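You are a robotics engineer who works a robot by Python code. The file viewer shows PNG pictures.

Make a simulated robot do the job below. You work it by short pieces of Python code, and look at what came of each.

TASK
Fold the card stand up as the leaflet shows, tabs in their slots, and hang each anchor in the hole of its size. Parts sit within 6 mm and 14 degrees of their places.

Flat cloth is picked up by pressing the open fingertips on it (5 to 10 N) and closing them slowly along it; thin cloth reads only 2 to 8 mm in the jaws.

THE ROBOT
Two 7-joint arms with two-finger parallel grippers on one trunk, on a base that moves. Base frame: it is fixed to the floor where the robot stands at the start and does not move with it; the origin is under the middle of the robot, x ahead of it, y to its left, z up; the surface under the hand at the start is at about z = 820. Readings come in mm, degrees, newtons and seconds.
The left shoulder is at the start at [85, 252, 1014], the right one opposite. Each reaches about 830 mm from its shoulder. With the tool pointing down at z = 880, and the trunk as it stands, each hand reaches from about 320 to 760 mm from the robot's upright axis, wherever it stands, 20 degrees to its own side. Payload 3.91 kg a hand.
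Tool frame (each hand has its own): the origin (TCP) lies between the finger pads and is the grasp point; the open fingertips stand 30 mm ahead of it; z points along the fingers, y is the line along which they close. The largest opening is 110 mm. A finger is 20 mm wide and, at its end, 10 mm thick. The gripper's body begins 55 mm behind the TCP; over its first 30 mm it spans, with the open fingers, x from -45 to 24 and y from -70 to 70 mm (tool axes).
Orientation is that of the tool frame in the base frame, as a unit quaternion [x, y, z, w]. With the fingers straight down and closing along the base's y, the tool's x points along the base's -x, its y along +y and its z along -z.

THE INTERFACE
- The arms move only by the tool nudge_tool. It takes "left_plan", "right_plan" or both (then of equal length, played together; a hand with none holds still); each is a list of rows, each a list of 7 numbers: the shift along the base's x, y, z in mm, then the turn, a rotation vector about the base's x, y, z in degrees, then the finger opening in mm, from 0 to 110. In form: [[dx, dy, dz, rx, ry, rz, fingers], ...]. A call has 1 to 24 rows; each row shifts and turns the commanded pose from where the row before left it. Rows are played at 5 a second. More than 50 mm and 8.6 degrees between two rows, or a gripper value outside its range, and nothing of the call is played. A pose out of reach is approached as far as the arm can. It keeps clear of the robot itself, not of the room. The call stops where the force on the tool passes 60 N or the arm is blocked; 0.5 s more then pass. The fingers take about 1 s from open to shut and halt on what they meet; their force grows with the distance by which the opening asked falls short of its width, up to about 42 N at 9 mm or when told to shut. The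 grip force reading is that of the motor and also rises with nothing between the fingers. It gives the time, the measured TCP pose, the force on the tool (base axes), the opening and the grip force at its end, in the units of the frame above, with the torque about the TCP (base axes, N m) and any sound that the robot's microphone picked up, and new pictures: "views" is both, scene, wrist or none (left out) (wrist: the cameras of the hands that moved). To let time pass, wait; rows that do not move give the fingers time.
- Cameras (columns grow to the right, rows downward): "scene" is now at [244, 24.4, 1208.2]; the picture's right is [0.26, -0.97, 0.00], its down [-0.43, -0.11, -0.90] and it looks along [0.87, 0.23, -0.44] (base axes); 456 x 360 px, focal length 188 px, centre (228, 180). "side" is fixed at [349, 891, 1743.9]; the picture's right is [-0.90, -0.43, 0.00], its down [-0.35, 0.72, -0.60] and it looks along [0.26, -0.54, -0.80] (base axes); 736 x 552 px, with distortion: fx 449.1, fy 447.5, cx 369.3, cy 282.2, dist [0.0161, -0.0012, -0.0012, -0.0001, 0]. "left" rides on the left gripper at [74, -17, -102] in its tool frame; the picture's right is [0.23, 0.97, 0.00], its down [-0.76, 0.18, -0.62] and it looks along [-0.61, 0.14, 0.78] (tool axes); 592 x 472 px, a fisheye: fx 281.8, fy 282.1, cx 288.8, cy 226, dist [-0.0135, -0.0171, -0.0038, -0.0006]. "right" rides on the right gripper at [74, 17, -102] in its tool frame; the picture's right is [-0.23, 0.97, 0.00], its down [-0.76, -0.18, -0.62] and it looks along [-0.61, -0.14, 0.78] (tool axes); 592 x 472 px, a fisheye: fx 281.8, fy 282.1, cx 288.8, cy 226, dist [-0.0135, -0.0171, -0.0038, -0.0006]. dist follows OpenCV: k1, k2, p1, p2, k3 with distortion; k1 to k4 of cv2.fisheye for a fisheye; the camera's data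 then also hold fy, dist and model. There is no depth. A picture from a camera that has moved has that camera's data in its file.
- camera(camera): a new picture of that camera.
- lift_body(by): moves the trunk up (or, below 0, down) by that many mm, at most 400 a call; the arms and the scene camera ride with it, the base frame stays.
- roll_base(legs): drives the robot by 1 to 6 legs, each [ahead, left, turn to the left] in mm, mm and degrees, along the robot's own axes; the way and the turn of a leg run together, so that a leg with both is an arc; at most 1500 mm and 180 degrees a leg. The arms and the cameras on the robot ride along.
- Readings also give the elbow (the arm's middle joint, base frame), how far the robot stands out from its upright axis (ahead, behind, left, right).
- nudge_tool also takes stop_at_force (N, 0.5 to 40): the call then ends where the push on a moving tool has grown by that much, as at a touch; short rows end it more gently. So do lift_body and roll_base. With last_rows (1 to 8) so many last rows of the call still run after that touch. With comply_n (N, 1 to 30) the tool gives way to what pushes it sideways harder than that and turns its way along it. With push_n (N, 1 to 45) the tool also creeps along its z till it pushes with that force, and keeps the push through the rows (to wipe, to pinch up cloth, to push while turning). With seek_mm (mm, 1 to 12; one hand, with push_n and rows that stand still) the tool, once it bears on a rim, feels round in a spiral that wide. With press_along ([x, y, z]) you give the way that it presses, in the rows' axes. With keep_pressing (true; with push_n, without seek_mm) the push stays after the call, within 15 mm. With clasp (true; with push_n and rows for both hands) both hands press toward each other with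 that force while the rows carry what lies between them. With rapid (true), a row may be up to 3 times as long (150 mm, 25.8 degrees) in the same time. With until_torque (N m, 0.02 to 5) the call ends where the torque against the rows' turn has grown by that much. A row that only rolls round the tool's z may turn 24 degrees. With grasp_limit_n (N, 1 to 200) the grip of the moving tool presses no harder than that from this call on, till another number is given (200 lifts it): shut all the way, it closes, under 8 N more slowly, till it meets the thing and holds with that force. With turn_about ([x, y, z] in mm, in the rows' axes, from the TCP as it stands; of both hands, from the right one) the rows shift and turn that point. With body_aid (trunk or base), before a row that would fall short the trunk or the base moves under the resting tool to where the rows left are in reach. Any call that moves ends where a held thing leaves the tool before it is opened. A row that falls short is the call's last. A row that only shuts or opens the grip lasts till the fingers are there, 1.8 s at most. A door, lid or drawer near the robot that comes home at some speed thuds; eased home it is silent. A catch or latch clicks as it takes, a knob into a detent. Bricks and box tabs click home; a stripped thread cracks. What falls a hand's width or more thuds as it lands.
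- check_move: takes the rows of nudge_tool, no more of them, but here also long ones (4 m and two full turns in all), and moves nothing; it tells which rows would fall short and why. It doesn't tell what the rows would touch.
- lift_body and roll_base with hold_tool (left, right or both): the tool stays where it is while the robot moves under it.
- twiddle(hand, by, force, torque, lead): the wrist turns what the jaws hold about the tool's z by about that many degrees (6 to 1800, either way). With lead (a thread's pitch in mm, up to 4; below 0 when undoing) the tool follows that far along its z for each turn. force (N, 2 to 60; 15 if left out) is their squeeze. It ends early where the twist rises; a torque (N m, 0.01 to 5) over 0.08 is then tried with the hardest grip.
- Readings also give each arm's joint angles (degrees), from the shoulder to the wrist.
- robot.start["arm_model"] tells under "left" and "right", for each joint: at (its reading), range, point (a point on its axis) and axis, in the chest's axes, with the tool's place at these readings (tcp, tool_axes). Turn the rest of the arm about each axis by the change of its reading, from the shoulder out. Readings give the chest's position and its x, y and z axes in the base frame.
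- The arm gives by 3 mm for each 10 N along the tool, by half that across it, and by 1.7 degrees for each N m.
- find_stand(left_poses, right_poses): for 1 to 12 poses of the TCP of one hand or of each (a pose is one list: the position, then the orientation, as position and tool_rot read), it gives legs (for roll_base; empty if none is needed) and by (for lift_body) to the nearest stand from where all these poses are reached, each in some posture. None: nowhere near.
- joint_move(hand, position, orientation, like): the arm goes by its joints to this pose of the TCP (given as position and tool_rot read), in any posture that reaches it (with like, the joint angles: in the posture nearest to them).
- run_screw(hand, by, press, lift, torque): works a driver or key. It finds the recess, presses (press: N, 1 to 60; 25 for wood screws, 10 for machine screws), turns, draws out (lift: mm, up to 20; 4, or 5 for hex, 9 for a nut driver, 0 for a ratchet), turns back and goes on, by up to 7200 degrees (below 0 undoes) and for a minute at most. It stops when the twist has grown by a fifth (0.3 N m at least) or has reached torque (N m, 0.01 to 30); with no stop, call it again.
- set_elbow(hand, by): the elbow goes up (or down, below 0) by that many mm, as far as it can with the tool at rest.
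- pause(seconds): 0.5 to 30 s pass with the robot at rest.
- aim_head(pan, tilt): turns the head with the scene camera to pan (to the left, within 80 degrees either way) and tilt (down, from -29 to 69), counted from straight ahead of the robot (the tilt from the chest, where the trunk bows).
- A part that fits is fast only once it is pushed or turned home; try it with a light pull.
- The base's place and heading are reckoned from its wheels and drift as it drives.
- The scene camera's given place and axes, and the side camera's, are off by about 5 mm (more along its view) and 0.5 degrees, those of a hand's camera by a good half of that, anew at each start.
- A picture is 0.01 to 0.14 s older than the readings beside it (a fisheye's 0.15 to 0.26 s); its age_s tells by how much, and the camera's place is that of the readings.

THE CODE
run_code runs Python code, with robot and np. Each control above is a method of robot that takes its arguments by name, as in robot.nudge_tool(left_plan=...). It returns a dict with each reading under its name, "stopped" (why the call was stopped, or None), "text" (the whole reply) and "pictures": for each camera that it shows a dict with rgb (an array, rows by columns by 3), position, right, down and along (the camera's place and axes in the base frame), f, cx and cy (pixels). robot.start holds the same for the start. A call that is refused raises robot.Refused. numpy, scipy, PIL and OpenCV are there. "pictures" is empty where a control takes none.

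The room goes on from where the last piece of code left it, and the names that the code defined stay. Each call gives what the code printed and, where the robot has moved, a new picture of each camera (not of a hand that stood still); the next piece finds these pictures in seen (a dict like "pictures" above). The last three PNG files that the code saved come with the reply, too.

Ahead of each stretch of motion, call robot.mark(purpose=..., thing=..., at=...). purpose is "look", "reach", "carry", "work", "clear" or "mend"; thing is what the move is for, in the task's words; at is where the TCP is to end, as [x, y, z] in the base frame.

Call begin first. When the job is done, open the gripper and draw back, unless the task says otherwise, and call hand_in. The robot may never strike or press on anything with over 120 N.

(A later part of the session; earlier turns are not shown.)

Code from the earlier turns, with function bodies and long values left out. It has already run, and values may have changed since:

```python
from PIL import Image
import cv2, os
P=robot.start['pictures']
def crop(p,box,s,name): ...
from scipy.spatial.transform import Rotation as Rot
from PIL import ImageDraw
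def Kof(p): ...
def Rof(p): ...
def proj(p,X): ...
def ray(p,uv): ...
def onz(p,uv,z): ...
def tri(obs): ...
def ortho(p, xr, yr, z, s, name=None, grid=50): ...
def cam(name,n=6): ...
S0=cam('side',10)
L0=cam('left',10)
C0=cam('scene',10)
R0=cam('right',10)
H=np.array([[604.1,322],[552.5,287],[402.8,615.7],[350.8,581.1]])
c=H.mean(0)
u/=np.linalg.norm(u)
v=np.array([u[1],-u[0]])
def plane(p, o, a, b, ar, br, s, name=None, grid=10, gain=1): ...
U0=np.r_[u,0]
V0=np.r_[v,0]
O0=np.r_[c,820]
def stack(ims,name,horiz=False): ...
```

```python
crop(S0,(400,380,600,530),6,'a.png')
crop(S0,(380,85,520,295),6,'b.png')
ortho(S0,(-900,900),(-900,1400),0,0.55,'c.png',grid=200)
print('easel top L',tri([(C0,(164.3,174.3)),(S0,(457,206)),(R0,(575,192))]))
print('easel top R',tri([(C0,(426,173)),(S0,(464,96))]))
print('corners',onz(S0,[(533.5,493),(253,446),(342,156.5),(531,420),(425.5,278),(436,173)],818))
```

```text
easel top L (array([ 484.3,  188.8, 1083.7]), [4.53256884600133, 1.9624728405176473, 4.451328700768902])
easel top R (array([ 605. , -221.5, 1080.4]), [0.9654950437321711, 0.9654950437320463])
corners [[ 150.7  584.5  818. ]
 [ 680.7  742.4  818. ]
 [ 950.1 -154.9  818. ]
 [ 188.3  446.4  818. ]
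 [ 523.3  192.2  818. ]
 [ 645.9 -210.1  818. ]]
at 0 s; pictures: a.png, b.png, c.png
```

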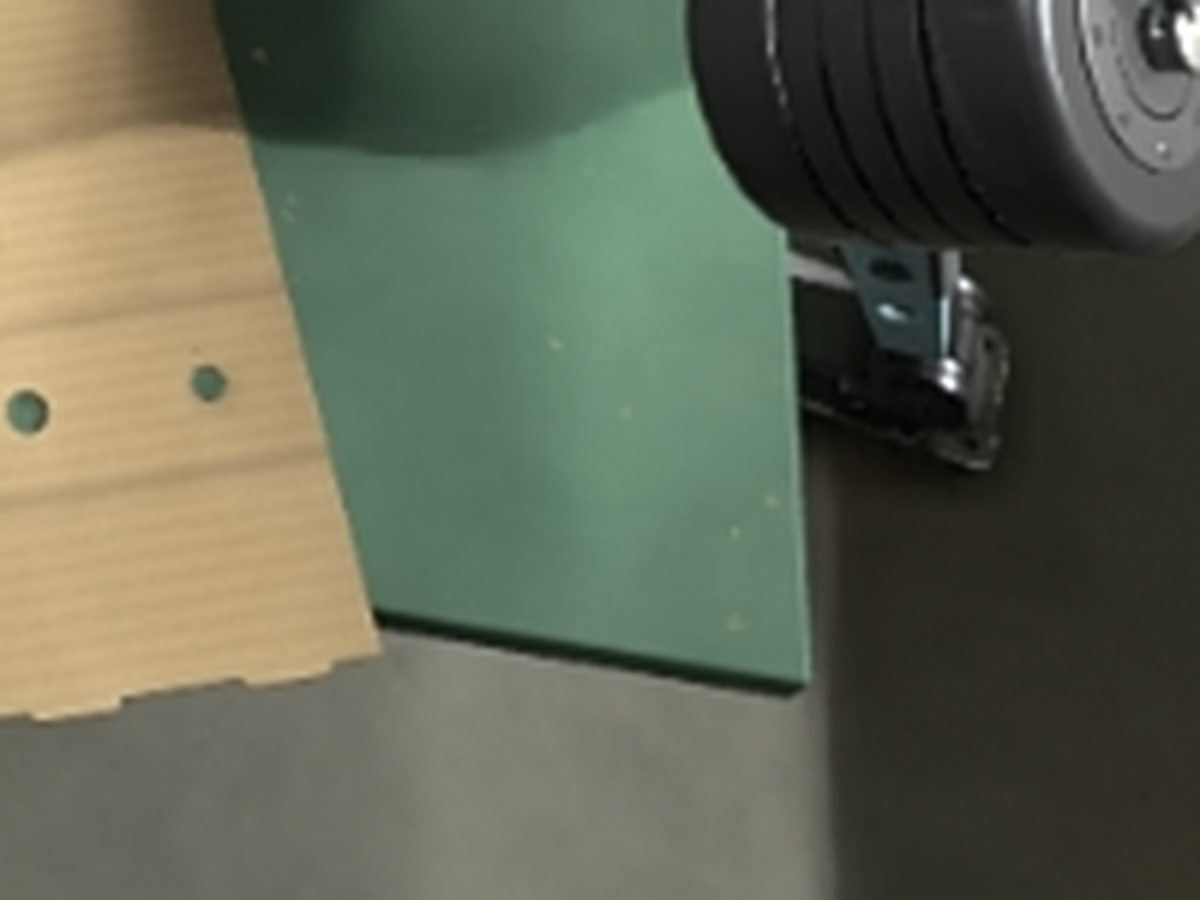

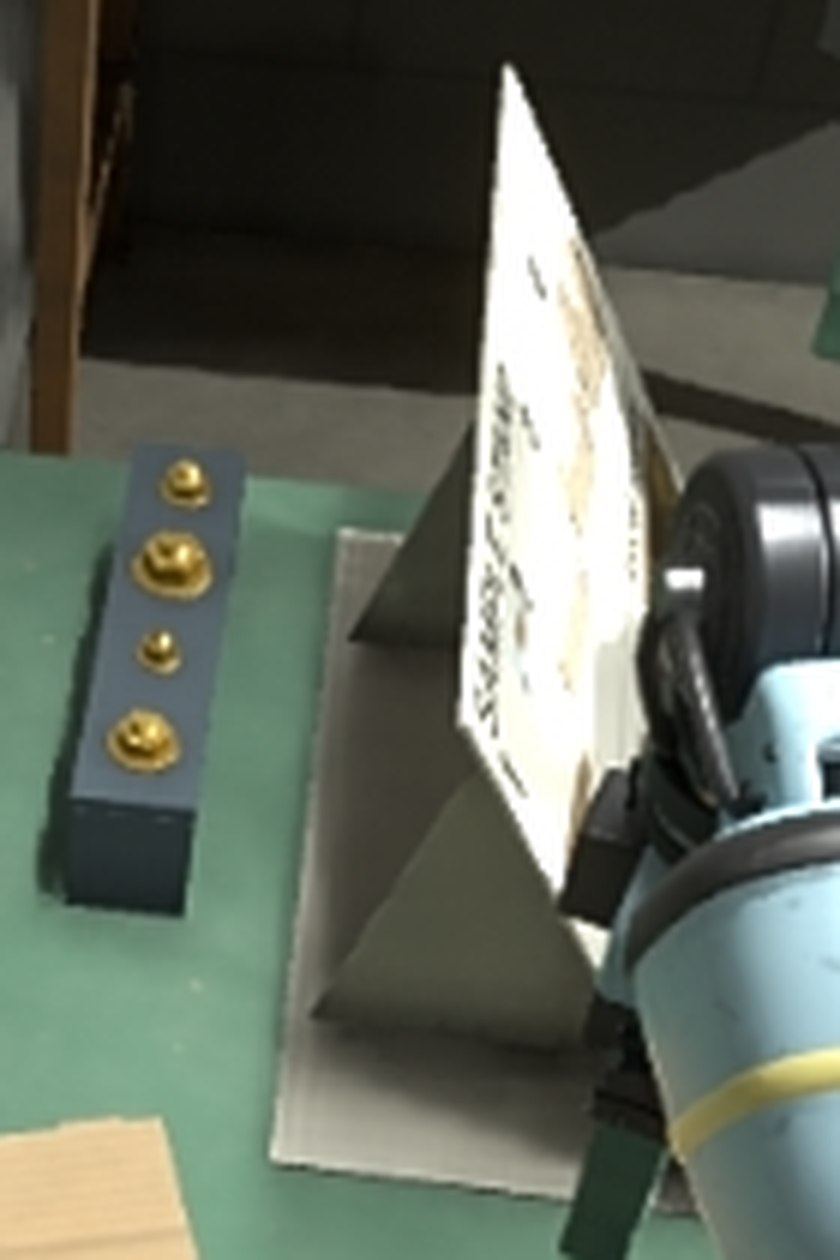

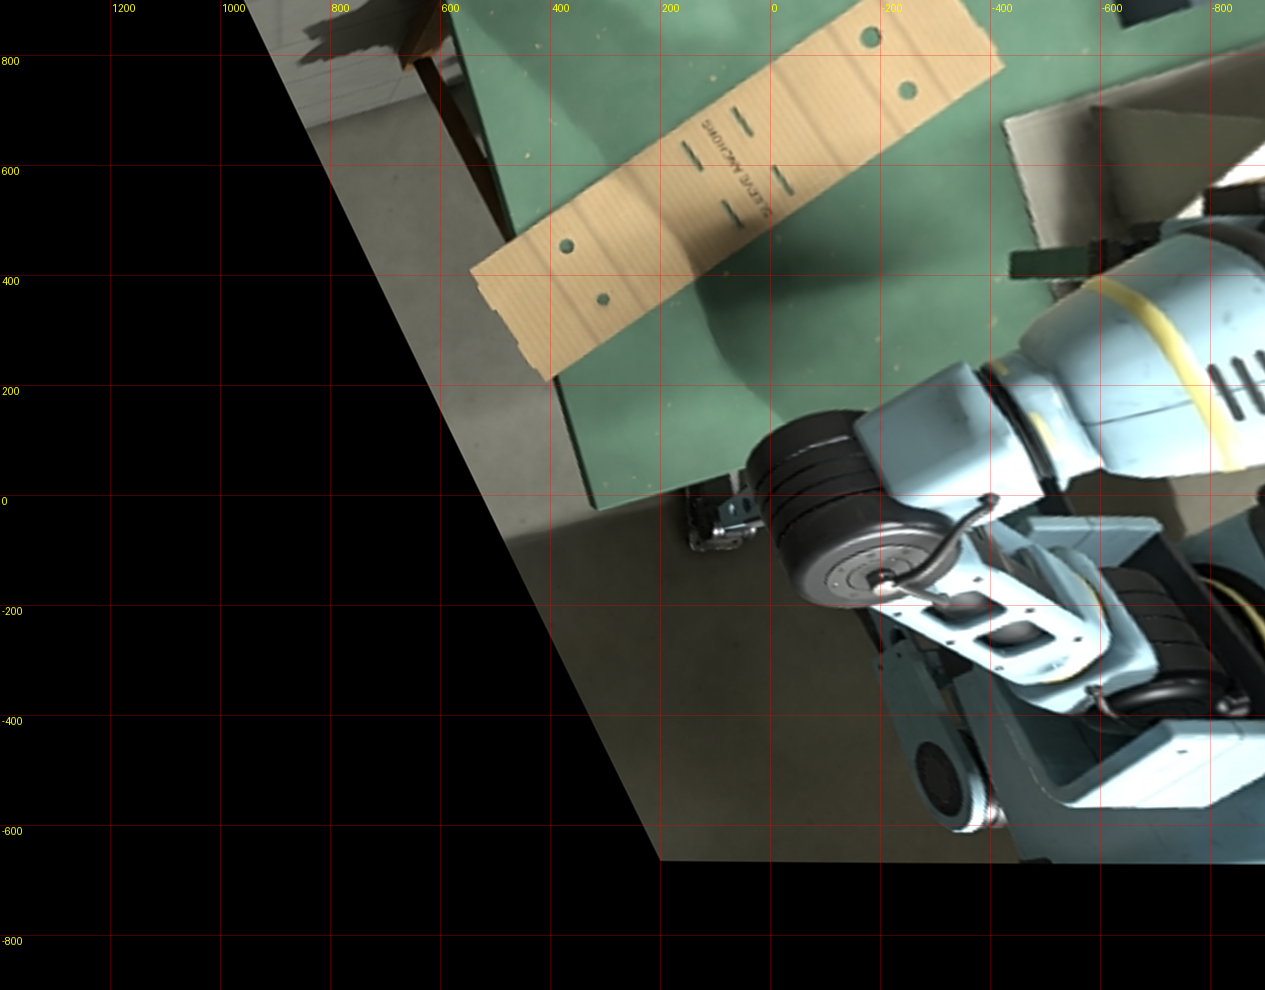

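```python
from scipy.optimize import least_squares
AM=robot.start['arm_model']
def fk(h,q,chest=None):
    m=AM[h];R=np.eye(3);t=np.zeros(3);pts=[]
    for i in range(7):
        p=np.array(m['point'][i]);a=np.array(m['axis'][i]);a=a/np.linalg.norm(a)
        pts.append(R@p+t)
        Ri=Rot.from_rotvec(a*np.radians(q[i]-m['at'][i])).as_matrix()
        t=t+R@(p-Ri@p);R=R@Ri
    tcp=R@np.array(m['tcp'])+t;Rt=R@np.array(m['tool_axes']).T
    pts=np.array(pts)
    if chest is not None:
        cp,ca=chest;C=np.array(ca).T
        return C@tcp+cp,C@Rt,pts@C.T+cp
    return tcp,Rt,pts
st=robot.start
CH0=(np.array(st['chest position']),np.array(st['chest axes']))
for h in ('left','right'):
    p,R,pts=fk(h,st[h+'_joint angles'],CH0);print(p);print(R);print(pts)
    p,R,pts=fk(h,[0]*7);print('zero',p);print(R);print(pts)
print(robot.check_move(left_plan=[[100,140,-240,0,0,34,110],[-230,-40,0,0,0,-18,110]])['text'])
```

```text
[ 373.9  309.3 1097.2]
[[-1. -0. -0.]
 [-0.  1.  0.]
 [ 0.  0. -1.]]
[[  84.6  182.7 1014.5]
 [  84.6  252.7 1014.5]
 [ 119.   340.7 1046.8]
 [ 218.5  531.8 1140.4]
 [ 280.   473.2 1198.3]
 [ 374.1  309.3 1287.2]
 [ 374.   309.3 1232.2]]
zero [  20.   251.9 -830. ]
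[[-1.  0. -0.]
 [ 0.  1. -0.]
 [ 0. -0. -1.]]
[[  20.   182.     0. ]
 [  20.   252.     0. ]
 [  20.   252.   -99.9]
 [  50.   252.  -332.8]
 [  20.   252.  -431.1]
 [  20.   252.  -640. ]
 [  20.   251.9 -695. ]]
[ 417.3 -109.8 1135.6]
[[-1.  0.  0.]
 [ 0.  1. -0.]
 [-0. -0. -1.]]
[[  84.6 -181.3 1014.5]
 [  84.6 -251.3 1014.5]
 [ 161.7 -295.5 1059.9]
 [ 348.1 -373.  1180. ]
 [ 386.3 -296.3 1236.7]
 [ 417.3 -109.8 1325.6]
 [ 417.4 -109.8 1270.6]]
zero [  19.9 -252.1 -830. ]
[[-1. -0.  0.]
 [-0.  1. -0.]
 [-0. -0. -1.]]
[[  20.  -182.     0. ]
 [  20.  -252.     0. ]
 [  20.  -252.   -99.8]
 [  50.  -252.  -332.8]
 [  20.  -252.  -431. ]
 [  20.  -252.  -640. ]
 [  20.  -252.1 -695. ]]
left hand would fall short: row 2 (row 2: joint 4 at its end (1 is at the shoulder); short by 35.0 mm and 3.0 degrees; the last pose is in reach with the trunk moved by -150.0 mm; with body_aid the robot looks for a place from which the rows are in reach)
at 0 s; pictures: scene, side
```

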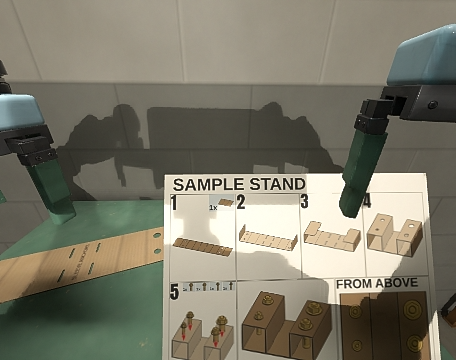

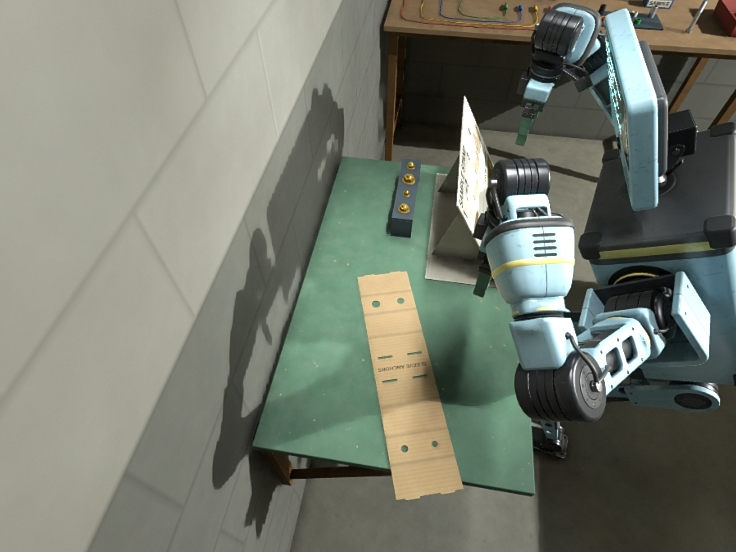

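```python
from scipy.spatial.transform import Slerp
from scipy.interpolate import PchipInterpolator
ST=dict(robot.start)
def upd(r,show=True):
    global ST
    ST={**ST,**r}
    if show: print(r['text'])
    return r
def pose(h): return np.array(ST[h+'_position'],float),Rot.from_quat(ST[h+'_tool_rot'])
def Rz(a): return Rot.from_euler('z',a,degrees=True)
def Ry(a): return Rot.from_euler('y',a,degrees=True)
def Rx(a): return Rot.from_euler('x',a,degrees=True)
DOWN=Rot.from_quat([0,1,0,0])
def rows_from(p0,R0,poses):
    out=[]
    for p,R,g in poses:
        out.append([*map(float,np.asarray(p)-p0),*map(float,(R*R0.inv()).as_rotvec(degrees=True)),float(np.clip(g,0,110))]);p0,R0=np.asarray(p,float),R
    return out
def ease(t):
    a=0.25;vm=1/(1-a)
    return np.where(t<a,vm*t*t/(2*a),np.where(t>1-a,1-vm*(1-t)**2/(2*a),vm*(t-a/2)))
def path(start,wps,vmax=36,wmax=7.6,n=None):
    W=[start]+list(wps)
    Pp=np.array([w[0] for w in W],float);Rs=Rot.concatenate([w[1] for w in W]);G=np.array([w[2] for w in W],float)
    d=[max(np.linalg.norm(Pp[i+1]-Pp[i])/vmax,np.degrees((Rs[i+1]*Rs[i].inv()).magnitude())/wmax,1e-3) for i in range(len(W)-1)]
    s=np.r_[0,np.cumsum(d)]
    if n is None: n=max(2,int(np.ceil(s[-1]/0.75)))
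    t=np.clip(ease(np.arange(1,n+1)/n)*s[-1],0,s[-1])
    pp=PchipInterpolator(s,Pp)(t);rr=Slerp(s,Rs)(t);gg=np.interp(t,s,G)
    return [(pp[i],rr[i],gg[i]) for i in range(n)]
GR={'left':110,'right':110}
def plan(h,wps,**k):
    p,R=pose(h)
    return rows_from(p,R,path((p,R,GR[h]),wps,**k))
def brief(r,hs=('left','right')):
    print('t',r.get('clock'),'stopped:',r['stopped'])
    for h in hs:
        print(h,r[h+'_position'],r[h+'_tool_rot'],'F',r[h+'_contact_force'],'M',r[h+'_moment'],'w',r[h+'_grip_width'],r[h+'_grasp_force'],'q',r[h+'_joint angles'],'elbow',r[h+'_elbow'])
    known=('clock','left_','right_','trunk travel','robot x','stands out','chest','head pan')
    for l in r['text'].split('\n'):
        if not l.startswith(known): print('  >>',l)
def run(left=None,right=None,**k):
    n=len(left if left is not None else right)
    hs=[h for h,x in (('left',left),('right',right)) if x is not None]
    for i in range(0,n,24):
        a={}
        if left is not None:a['left_plan']=left[i:i+24];GR['left']=a['left_plan'][-1][6]
        if right is not None:a['right_plan']=right[i:i+24];GR['right']=a['right_plan'][-1][6]
        r=upd(robot.nudge_tool(**a,**k),False);brief(r,hs)
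        if r['stopped']:break
    return r
TA=16.6;TO=np.array([150,584.5,0.]);TX=Rz(TA).apply([1,0,0]);TAx=Rz(TA).apply([0,-1,0]);Z=np.array([0,0,1.])
def T(X,A,z): return TO+X*TX+A*TAx+z*Z
def Tinv(p): d=np.asarray(p)-TO; return np.stack([d@TX,d@TAx,d@Z],-1)
print(Tinv(O0))
def dragpose(X,A,ang,z):
    R=Rz(ang)*Ry(10)*DOWN
    tip=T(X,A,z)+Rz(ang).apply([28,0,0])
    return (tip-R.apply([0,0,30]),R,100)
X0,A0,_=Tinv(O0)
print(dragpose(X0,A0,34.4,835)[1].apply([0,0,1])*100)
w=[dragpose(X0,A0,34.4,835),dragpose(X0,A0,34.4,821),dragpose(X0-60,192,26,821),dragpose(28,190,16.6,821)]
print(robot.check_move(left_plan=rows_from(*pose('left'),w))['text'])
```

```text
[275.9 221.1 820. ]
[-14.3  -9.8 -98.5]
every row is in reach
at 0 s; pictures: scene, side
```

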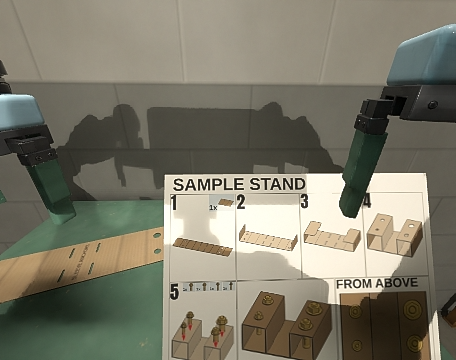

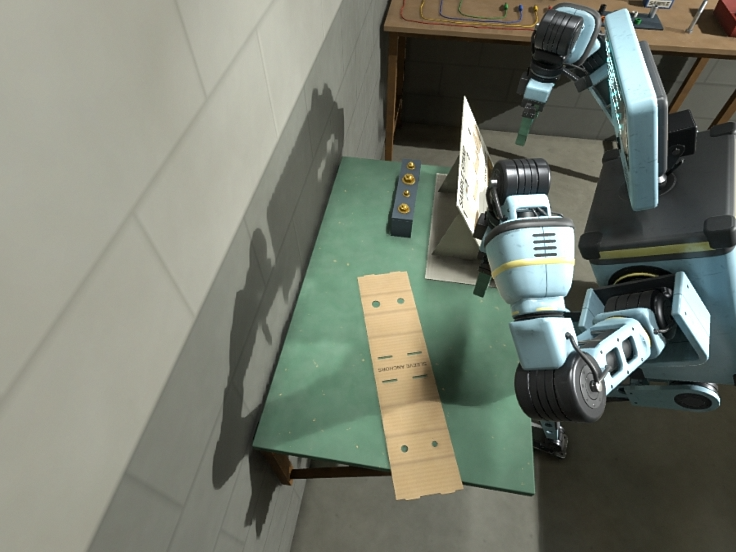

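```python
tgt=dragpose(X0,A0,34.4,832)
robot.mark(purpose='reach',thing='card stand',at=dragpose(X0,A0,34.4,821)[0].tolist())
run(left=plan('left',[tgt]))
r=run(left=[[0,0,-4,0,0,0,100]]+[[0,0,-2,0,0,0,100]]*7,stop_at_force=3)
```

```text
t 2.9 stopped: None
left [502.8, 469.4, 860.2] [-0.293, 0.952, -0.026, -0.083] F [0.6, 0.2, 0.2] M [0.04, -0.02, 0.04] w 101.0 0.1 q [136.9, 69.3, -100.1, 87.4, 102.1, -97.4, 52.5] elbow [230.0, 552.1, 1037.2]
  >> left joints allow a turn about the tool's z of: [220.0, -120.0]
t 4.2 stopped: stopped in row 4 (left hand): the force on the tool changed by as much as was asked; the commanded pose now lies on the row's line, as far along as the tool got
left [503.4, 470.1, 854.4] [-0.292, 0.953, -0.025, -0.083] F [0.7, 0.2, 0.6] M [0.02, 0.03, -0.01] w 101.0 0.1 q [136.2, 69.2, -100.0, 87.1, 101.7, -96.8, 52.2] elbow [229.9, 554.3, 1033.5]
  >> left joints allow a turn about the tool's z of: [220.0, -120.0]
  >> stopped in row 4 (left hand): the force on the tool changed by as much as was asked; the commanded pose now lies on the row's line, as far along as the tool got
at 4 s; pictures: scene, left, side
```

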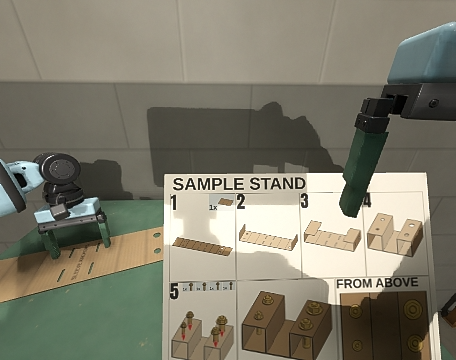

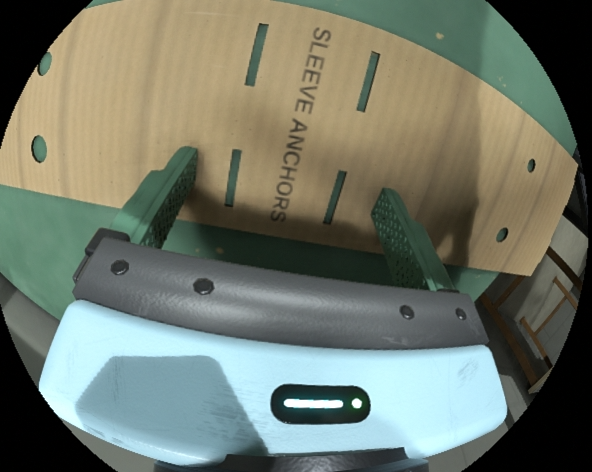

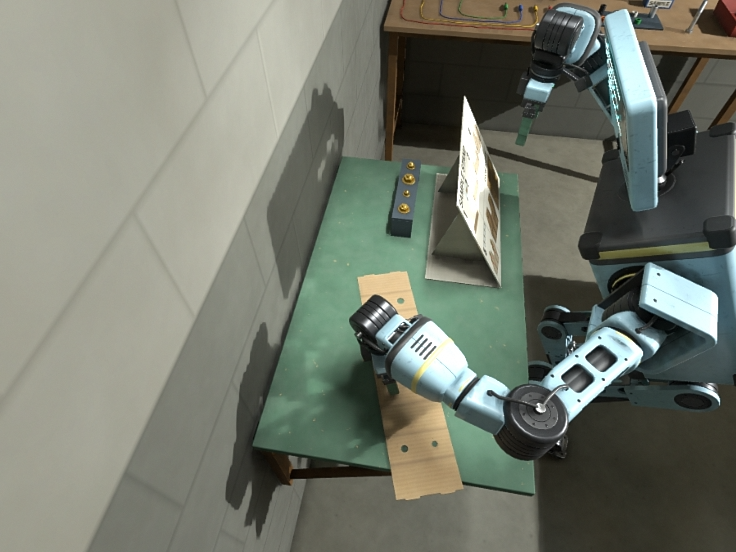

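```python
L1=cam('left',4);S1=cam('side',6)
O1=O0+np.array([0,0,3.])
plane(L1,O1,-U0,V0,(-110,110),(-80,80),6,'a.png')
plane(S1,T(0,0,820),TAx,TX,(-100,1000),(-60,600),1.3,'b.png')
print(Tinv(onz(S1,[(534.5,494),(531.7,428),(527,330),(519.5,175),(253,446),(501,287)],820)))
print(Tinv(onz(L0,[(497,28),(400,2),(150,27),(60,65),(497,90)],820)))
```

```text
[[ -0.5  -1.8 820. ]
 [ -2.7 125.6 820. ]
 [ -5.  363.2 820. ]
 [ -9.  931.2 820. ]
 [553.1  -0.2 820. ]
 [ 53.8 482.3 820. ]]
[[ -3.8   0.9 820. ]
 [  1.1 175.7 820. ]
 [  9.7 508.7 820. ]
 [  3.9 696.9 820. ]
 [106.9  -5.7 820. ]]
at 4 s; pictures: a.png, b.png
```

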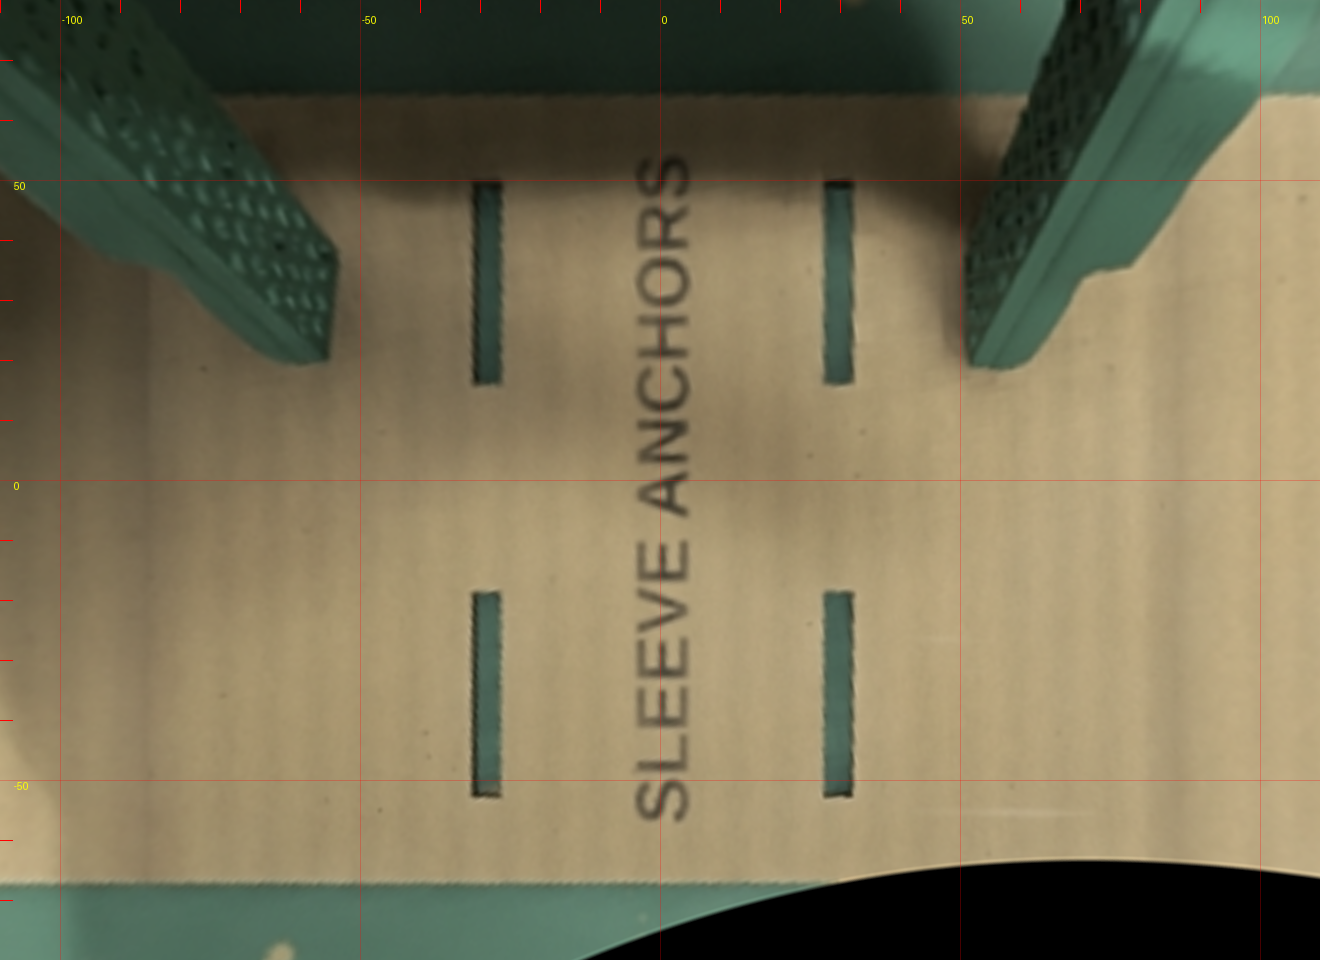

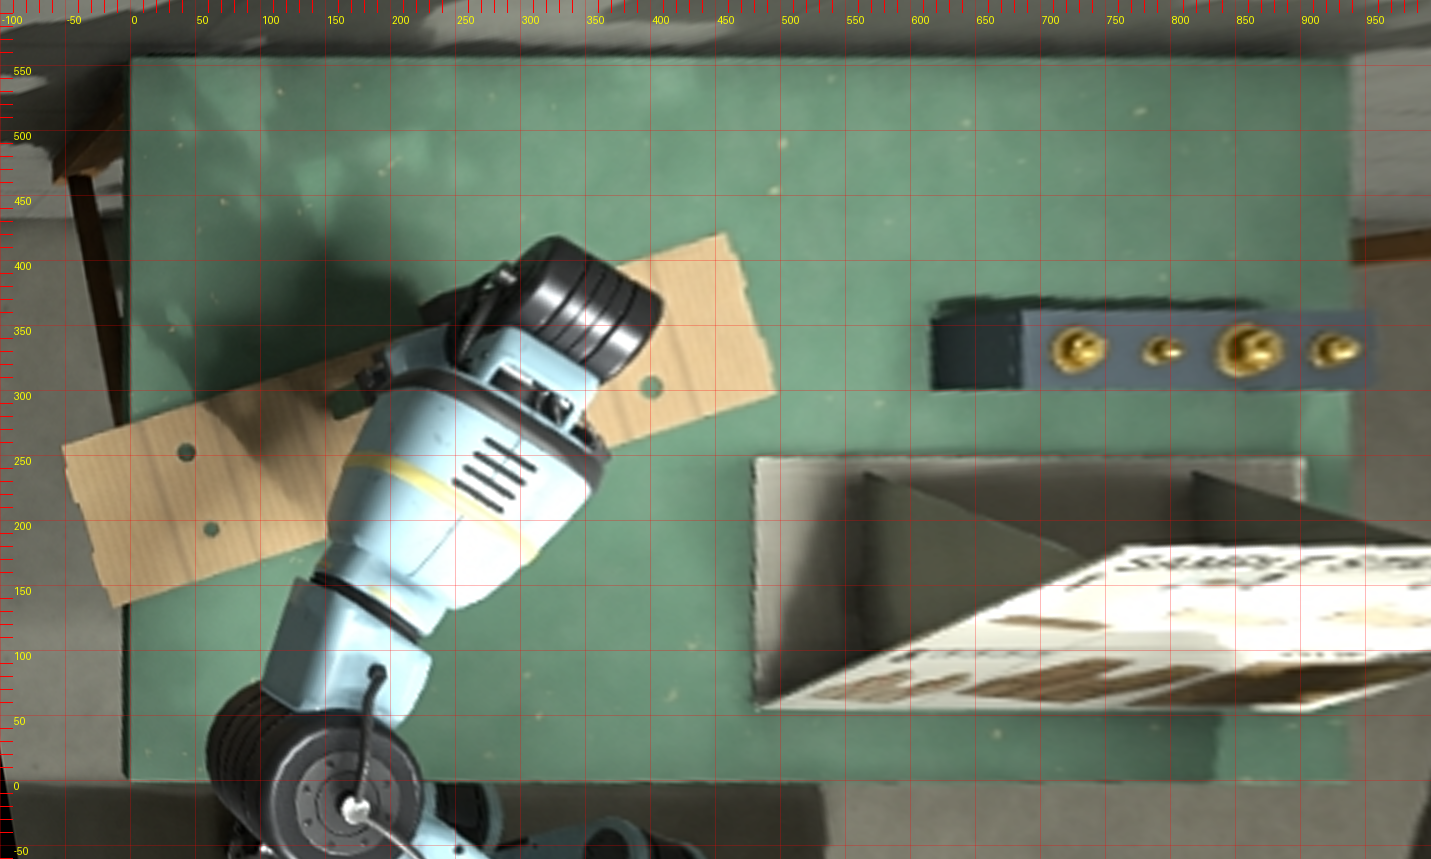

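```python
zc=824.8
robot.mark(purpose='carry',thing='card stand',at=dragpose(28,186,16.6,zc)[0].tolist())
rows=plan('left',[dragpose(X0-35,190,29,zc),dragpose(150,186,19,zc)],vmax=16,wmax=3)
print(len(rows))
r=run(left=[[0,0,0,0,0,0,100]]*2+rows,push_n=7,press_along=[0,0,-1])
```

```text
12
t 7.5 stopped: None
left [380.1, 460.8, 853.2] [-0.17, 0.982, -0.014, -0.082] F [2.3, 1.2, 7.5] M [0.03, -0.12, 0.08] w 101.0 0.1 q [135.4, 88.7, -95.5, 115.7, 99.3, -100.8, 47.6] elbow [121.7, 583.6, 1017.8]
  >> left joints allow a turn about the tool's z of: [220.0, -120.0]
at 8 s; pictures: scene, left, side
```

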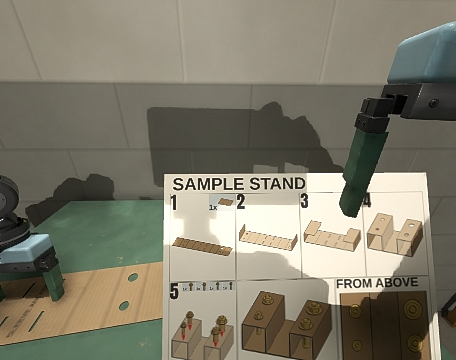

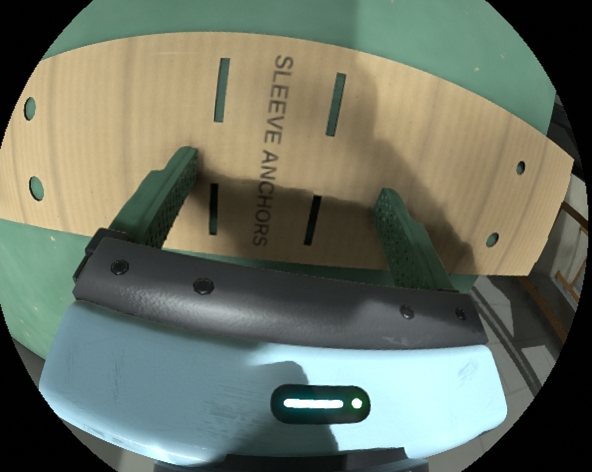

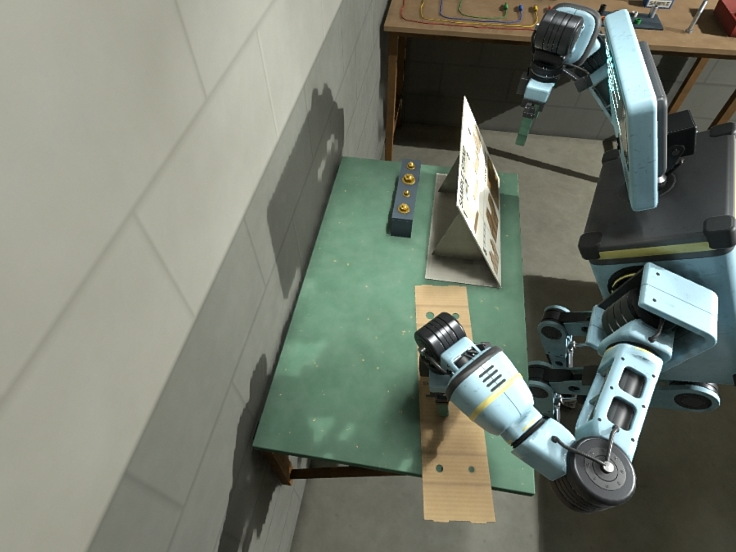

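```python
L2=cam('left',3);S2=cam('side',4)
def slots(p,o,a,b,ar,br,s=4):
    im=np.array(plane(p,o,a,b,ar,br,s,grid=0)).astype(float)
    g=(im[...,1]-im[...,0])/(im.sum(-1)+20)
    m=(cv2.GaussianBlur(g,(0,0),2)>0.005).astype(np.uint8)
    n,lab,stt,cen=cv2.connectedComponentsWithStats(m)
    out=[]
    for i in range(1,n):
        A=stt[i,4]/s/s
        if 30<A<450: out.append((ar[0]+cen[i,0]/s,br[1]-cen[i,1]/s,A,stt[i,2]/s,stt[i,3]/s))
    return np.array(out)
print(slots(L2,T(0,0,823),TAx,TX,(-100,520),(50,260)))
print(slots(S2,T(0,0,823),TAx,TX,(-100,520),(50,260)))
stack([plane(p,T(0,0,823),TAx,TX,(-110,540),(-20,270),2.2) for p in (L2,S2)],'a.png')
print(Tinv(pose('left')[0]),(pose('left')[1]*DOWN.inv()).as_euler('ZYX',degrees=True))
```

```text
[[368.9 224.5 311.   20.   20. ]
 [221.4 210.  121.2   7.5  31.5]
 [163.9 201.6 126.1   7.2  31.2]
 [-91.8 195.8 166.4  17.2  20. ]
 [ 17.4 178.6 118.5  12.2  12.5]
 [-92.9 169.1  46.8  13.    8.8]
 [377.4 163.1 224.4  17.   17. ]
 [230.5 140.8 164.5   8.8  33.8]
 [415.6 149.1  47.9  11.    9.2]
 [172.7 133.2 161.8   8.5  34. ]
 [434.  134.7  38.6  10.5   6.8]
 [414.4 132.5  31.8  11.5   5.5]
 [395.7 128.7  68.   21.8   7.8]
 [438.2 125.   53.8  18.2   6.5]
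 [ 24.8 117.3  63.6   9.    9.2]
 [413.1 107.6  95.2  21.2  13.2]
 [380.5 104.8  57.2  14.   11.5]
 [465.6 105.2  57.3  15.2   8.5]
 [456.   94.9  52.5  19.   12. ]
 [440.2  95.7  41.8  12.8   6.5]
 [477.3  94.6  63.3  18.5   9. ]
 [-82.5  91.8  66.6  15.8  13.5]
 [393.6  93.7  36.1  11.5   5.5]
 [452.7  92.2  30.8  11.    7. ]
 [416.5  91.2  30.1  11.8   8.2]
 [375.   87.5  33.8  12.8   5.2]
 [491.2  81.1 108.4  41.2  15.2]
 [-92.5  82.7  32.7   9.8   7.8]
 [495.3  83.9  30.8  11.    6. ]
 [433.1  81.6  50.2  12.2   9.5]
 [436.   64.6 180.4  32.   23.2]
 [501.1  67.2  81.1  24.8  13. ]
 [487.3  57.6 107.7  26.   14.5]]
[[ 15.3 181.2 113.2  12.2  11.8]
 [ 23.4 119.5  74.2   9.5  10. ]]
[185.2 184.3 853.2] [19.6  9.5  0. ]
at 8 s; pictures: a.png
```

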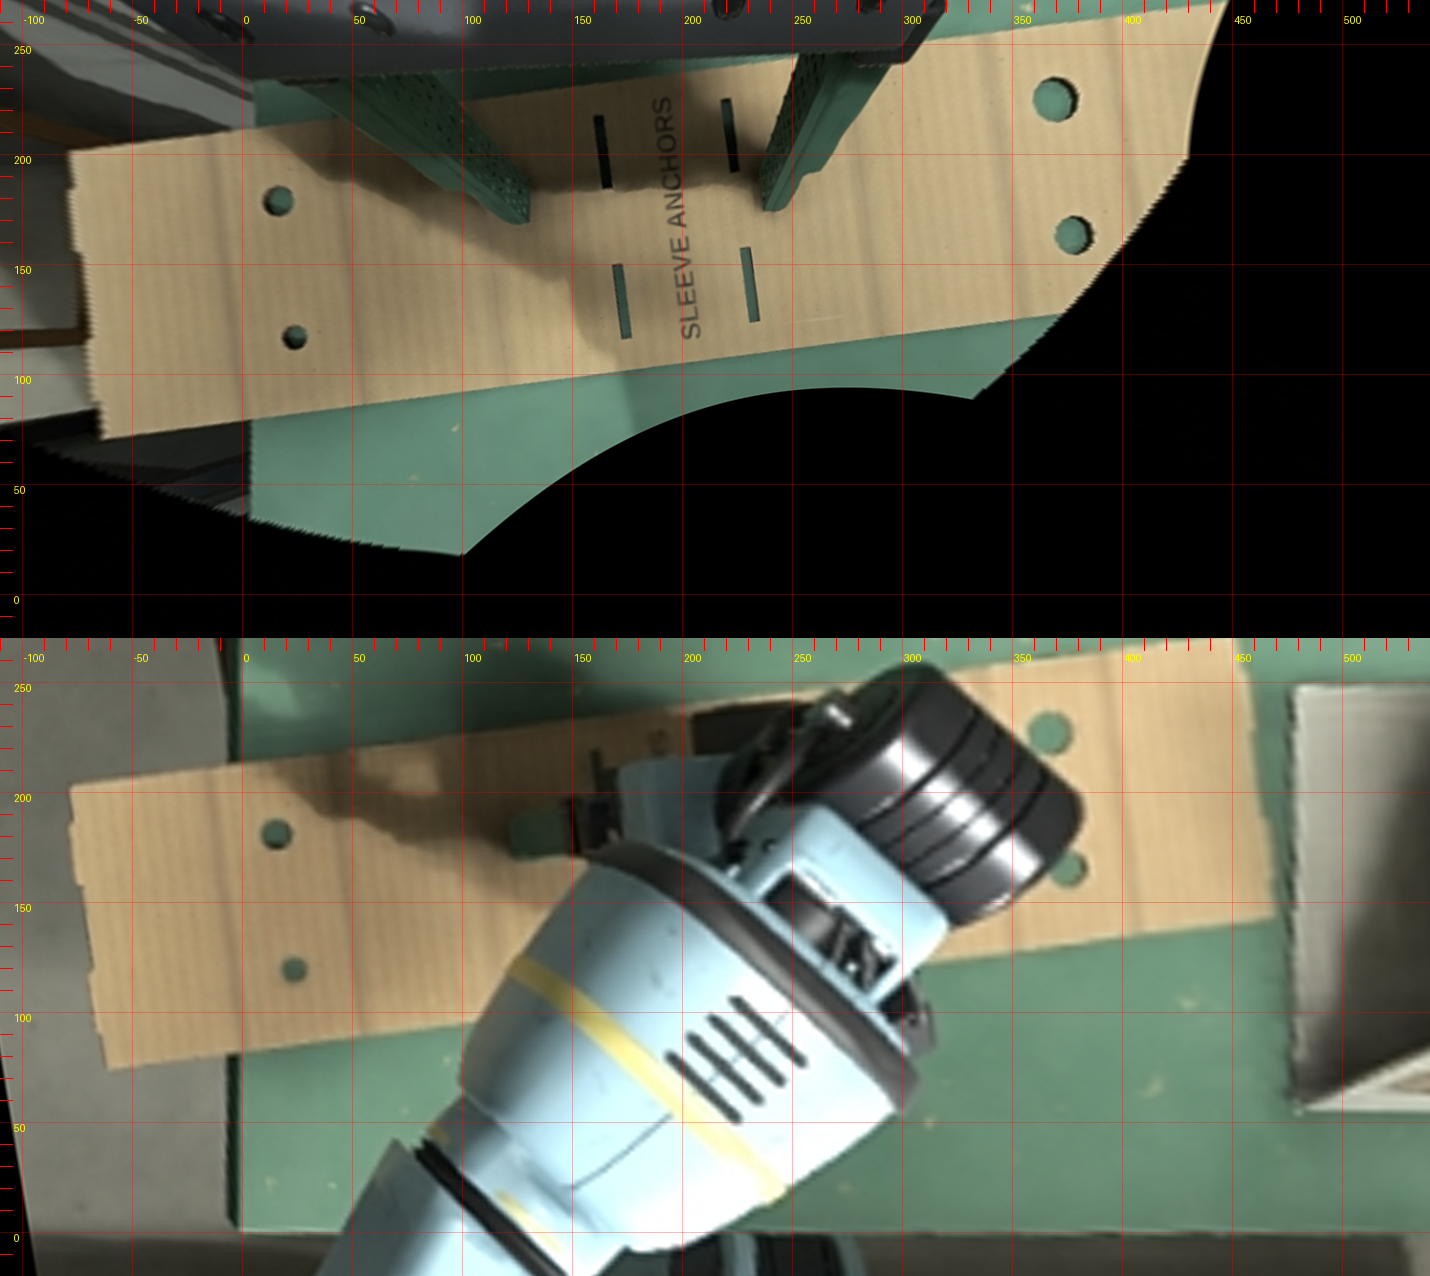

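```python
p,R=pose('left');cc=T(171.2,197.1,823)
def moved(X,A,da,dt):
    Q=Rz(da);p2=T(X,A,823)+Q.apply(p-cc);R2=Q*R
    tip=p2+R2.apply([-7,0,30]);R3=Rot.from_rotvec(R2.apply([0,1,0])*np.radians(dt))*R2
    return (tip-R3.apply([-7,0,30]),R3,100)
w=[moved(120,186,-6,0),moved(29,184,-7.4,4)]
ck=robot.check_move(left_plan=rows_from(p,R,w))['text'];print(ck)
if 'every row' in ck:
    robot.mark(purpose='carry',thing='card stand',at=w[-1][0].tolist())
    rows=plan('left',w,vmax=13,wmax=2);print(len(rows))
    r=run(left=rows,push_n=8,press_along=[0,0,-1])
    L2=cam('left',3);S2=cam('side',4)
    stack([plane(q,T(0,0,823),TAx,TX,(-110,540),(-70,170),2.2) for q in (L2,S2)],'a.png')
```

```text
every row is in reach
15
t 10.9 stopped: None
left [243.3, 430.9, 854.6] [-0.105, 0.987, -0.013, -0.118] F [2.8, 1.2, 6.8] M [0.07, -0.08, 0.03] w 101.0 0.0 q [131.9, 107.9, -89.6, 139.8, 103.8, -105.7, 46.1] elbow [12.7, 578.1, 1003.3]
  >> left joints allow a turn about the tool's z of: [220.0, -120.0]
at 11 s; pictures: scene, left, side, a.png
```

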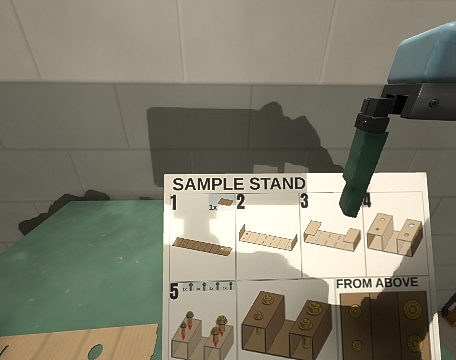

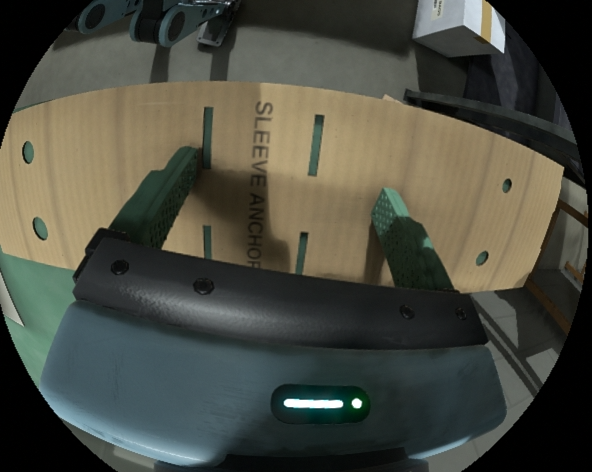

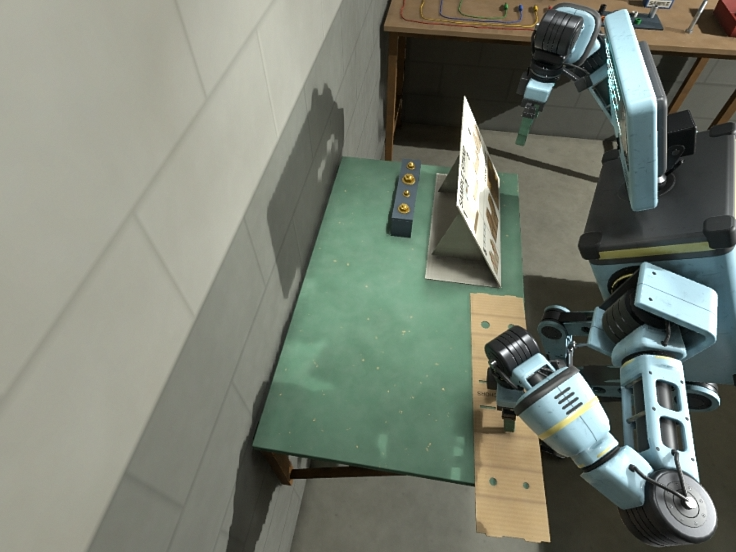

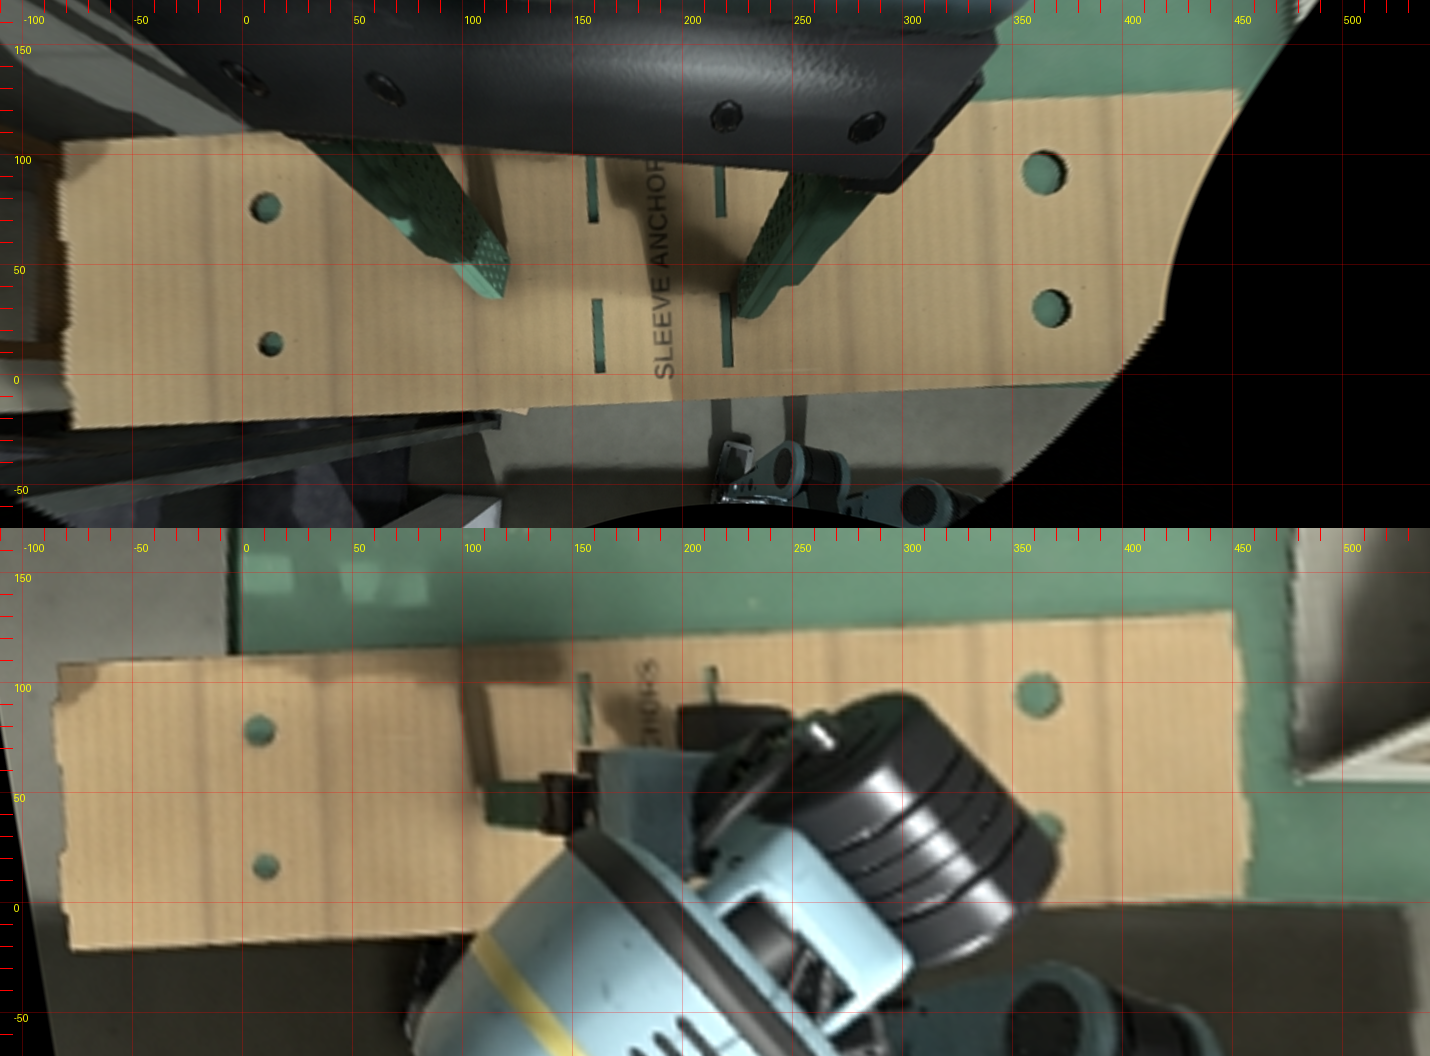

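```python
crop(L2,(360,0,592,200),5,'a.png')
plane(L2,T(0,0,0),TAx,TX,(-1500,800),(-1500,600),0.5,'b.png',grid=40,gain=1.8)
print(Tinv(onz(L2,[(414,37),(445,57),(467,57),(405,93),(385,96),(420,0)],0)))
print(Tinv([0,0,0]))
```

```text
[[-367.6 -277.     0. ]
 [-337.6 -424.9    0. ]
 [-386.2 -537.1    0. ]
 [-132.5 -273.     0. ]
 [ -99.7 -196.7    0. ]
 [-553.  -289.6    0. ]]
[-310.7  517.3    0. ]
at 11 s; pictures: a.png, b.png
```

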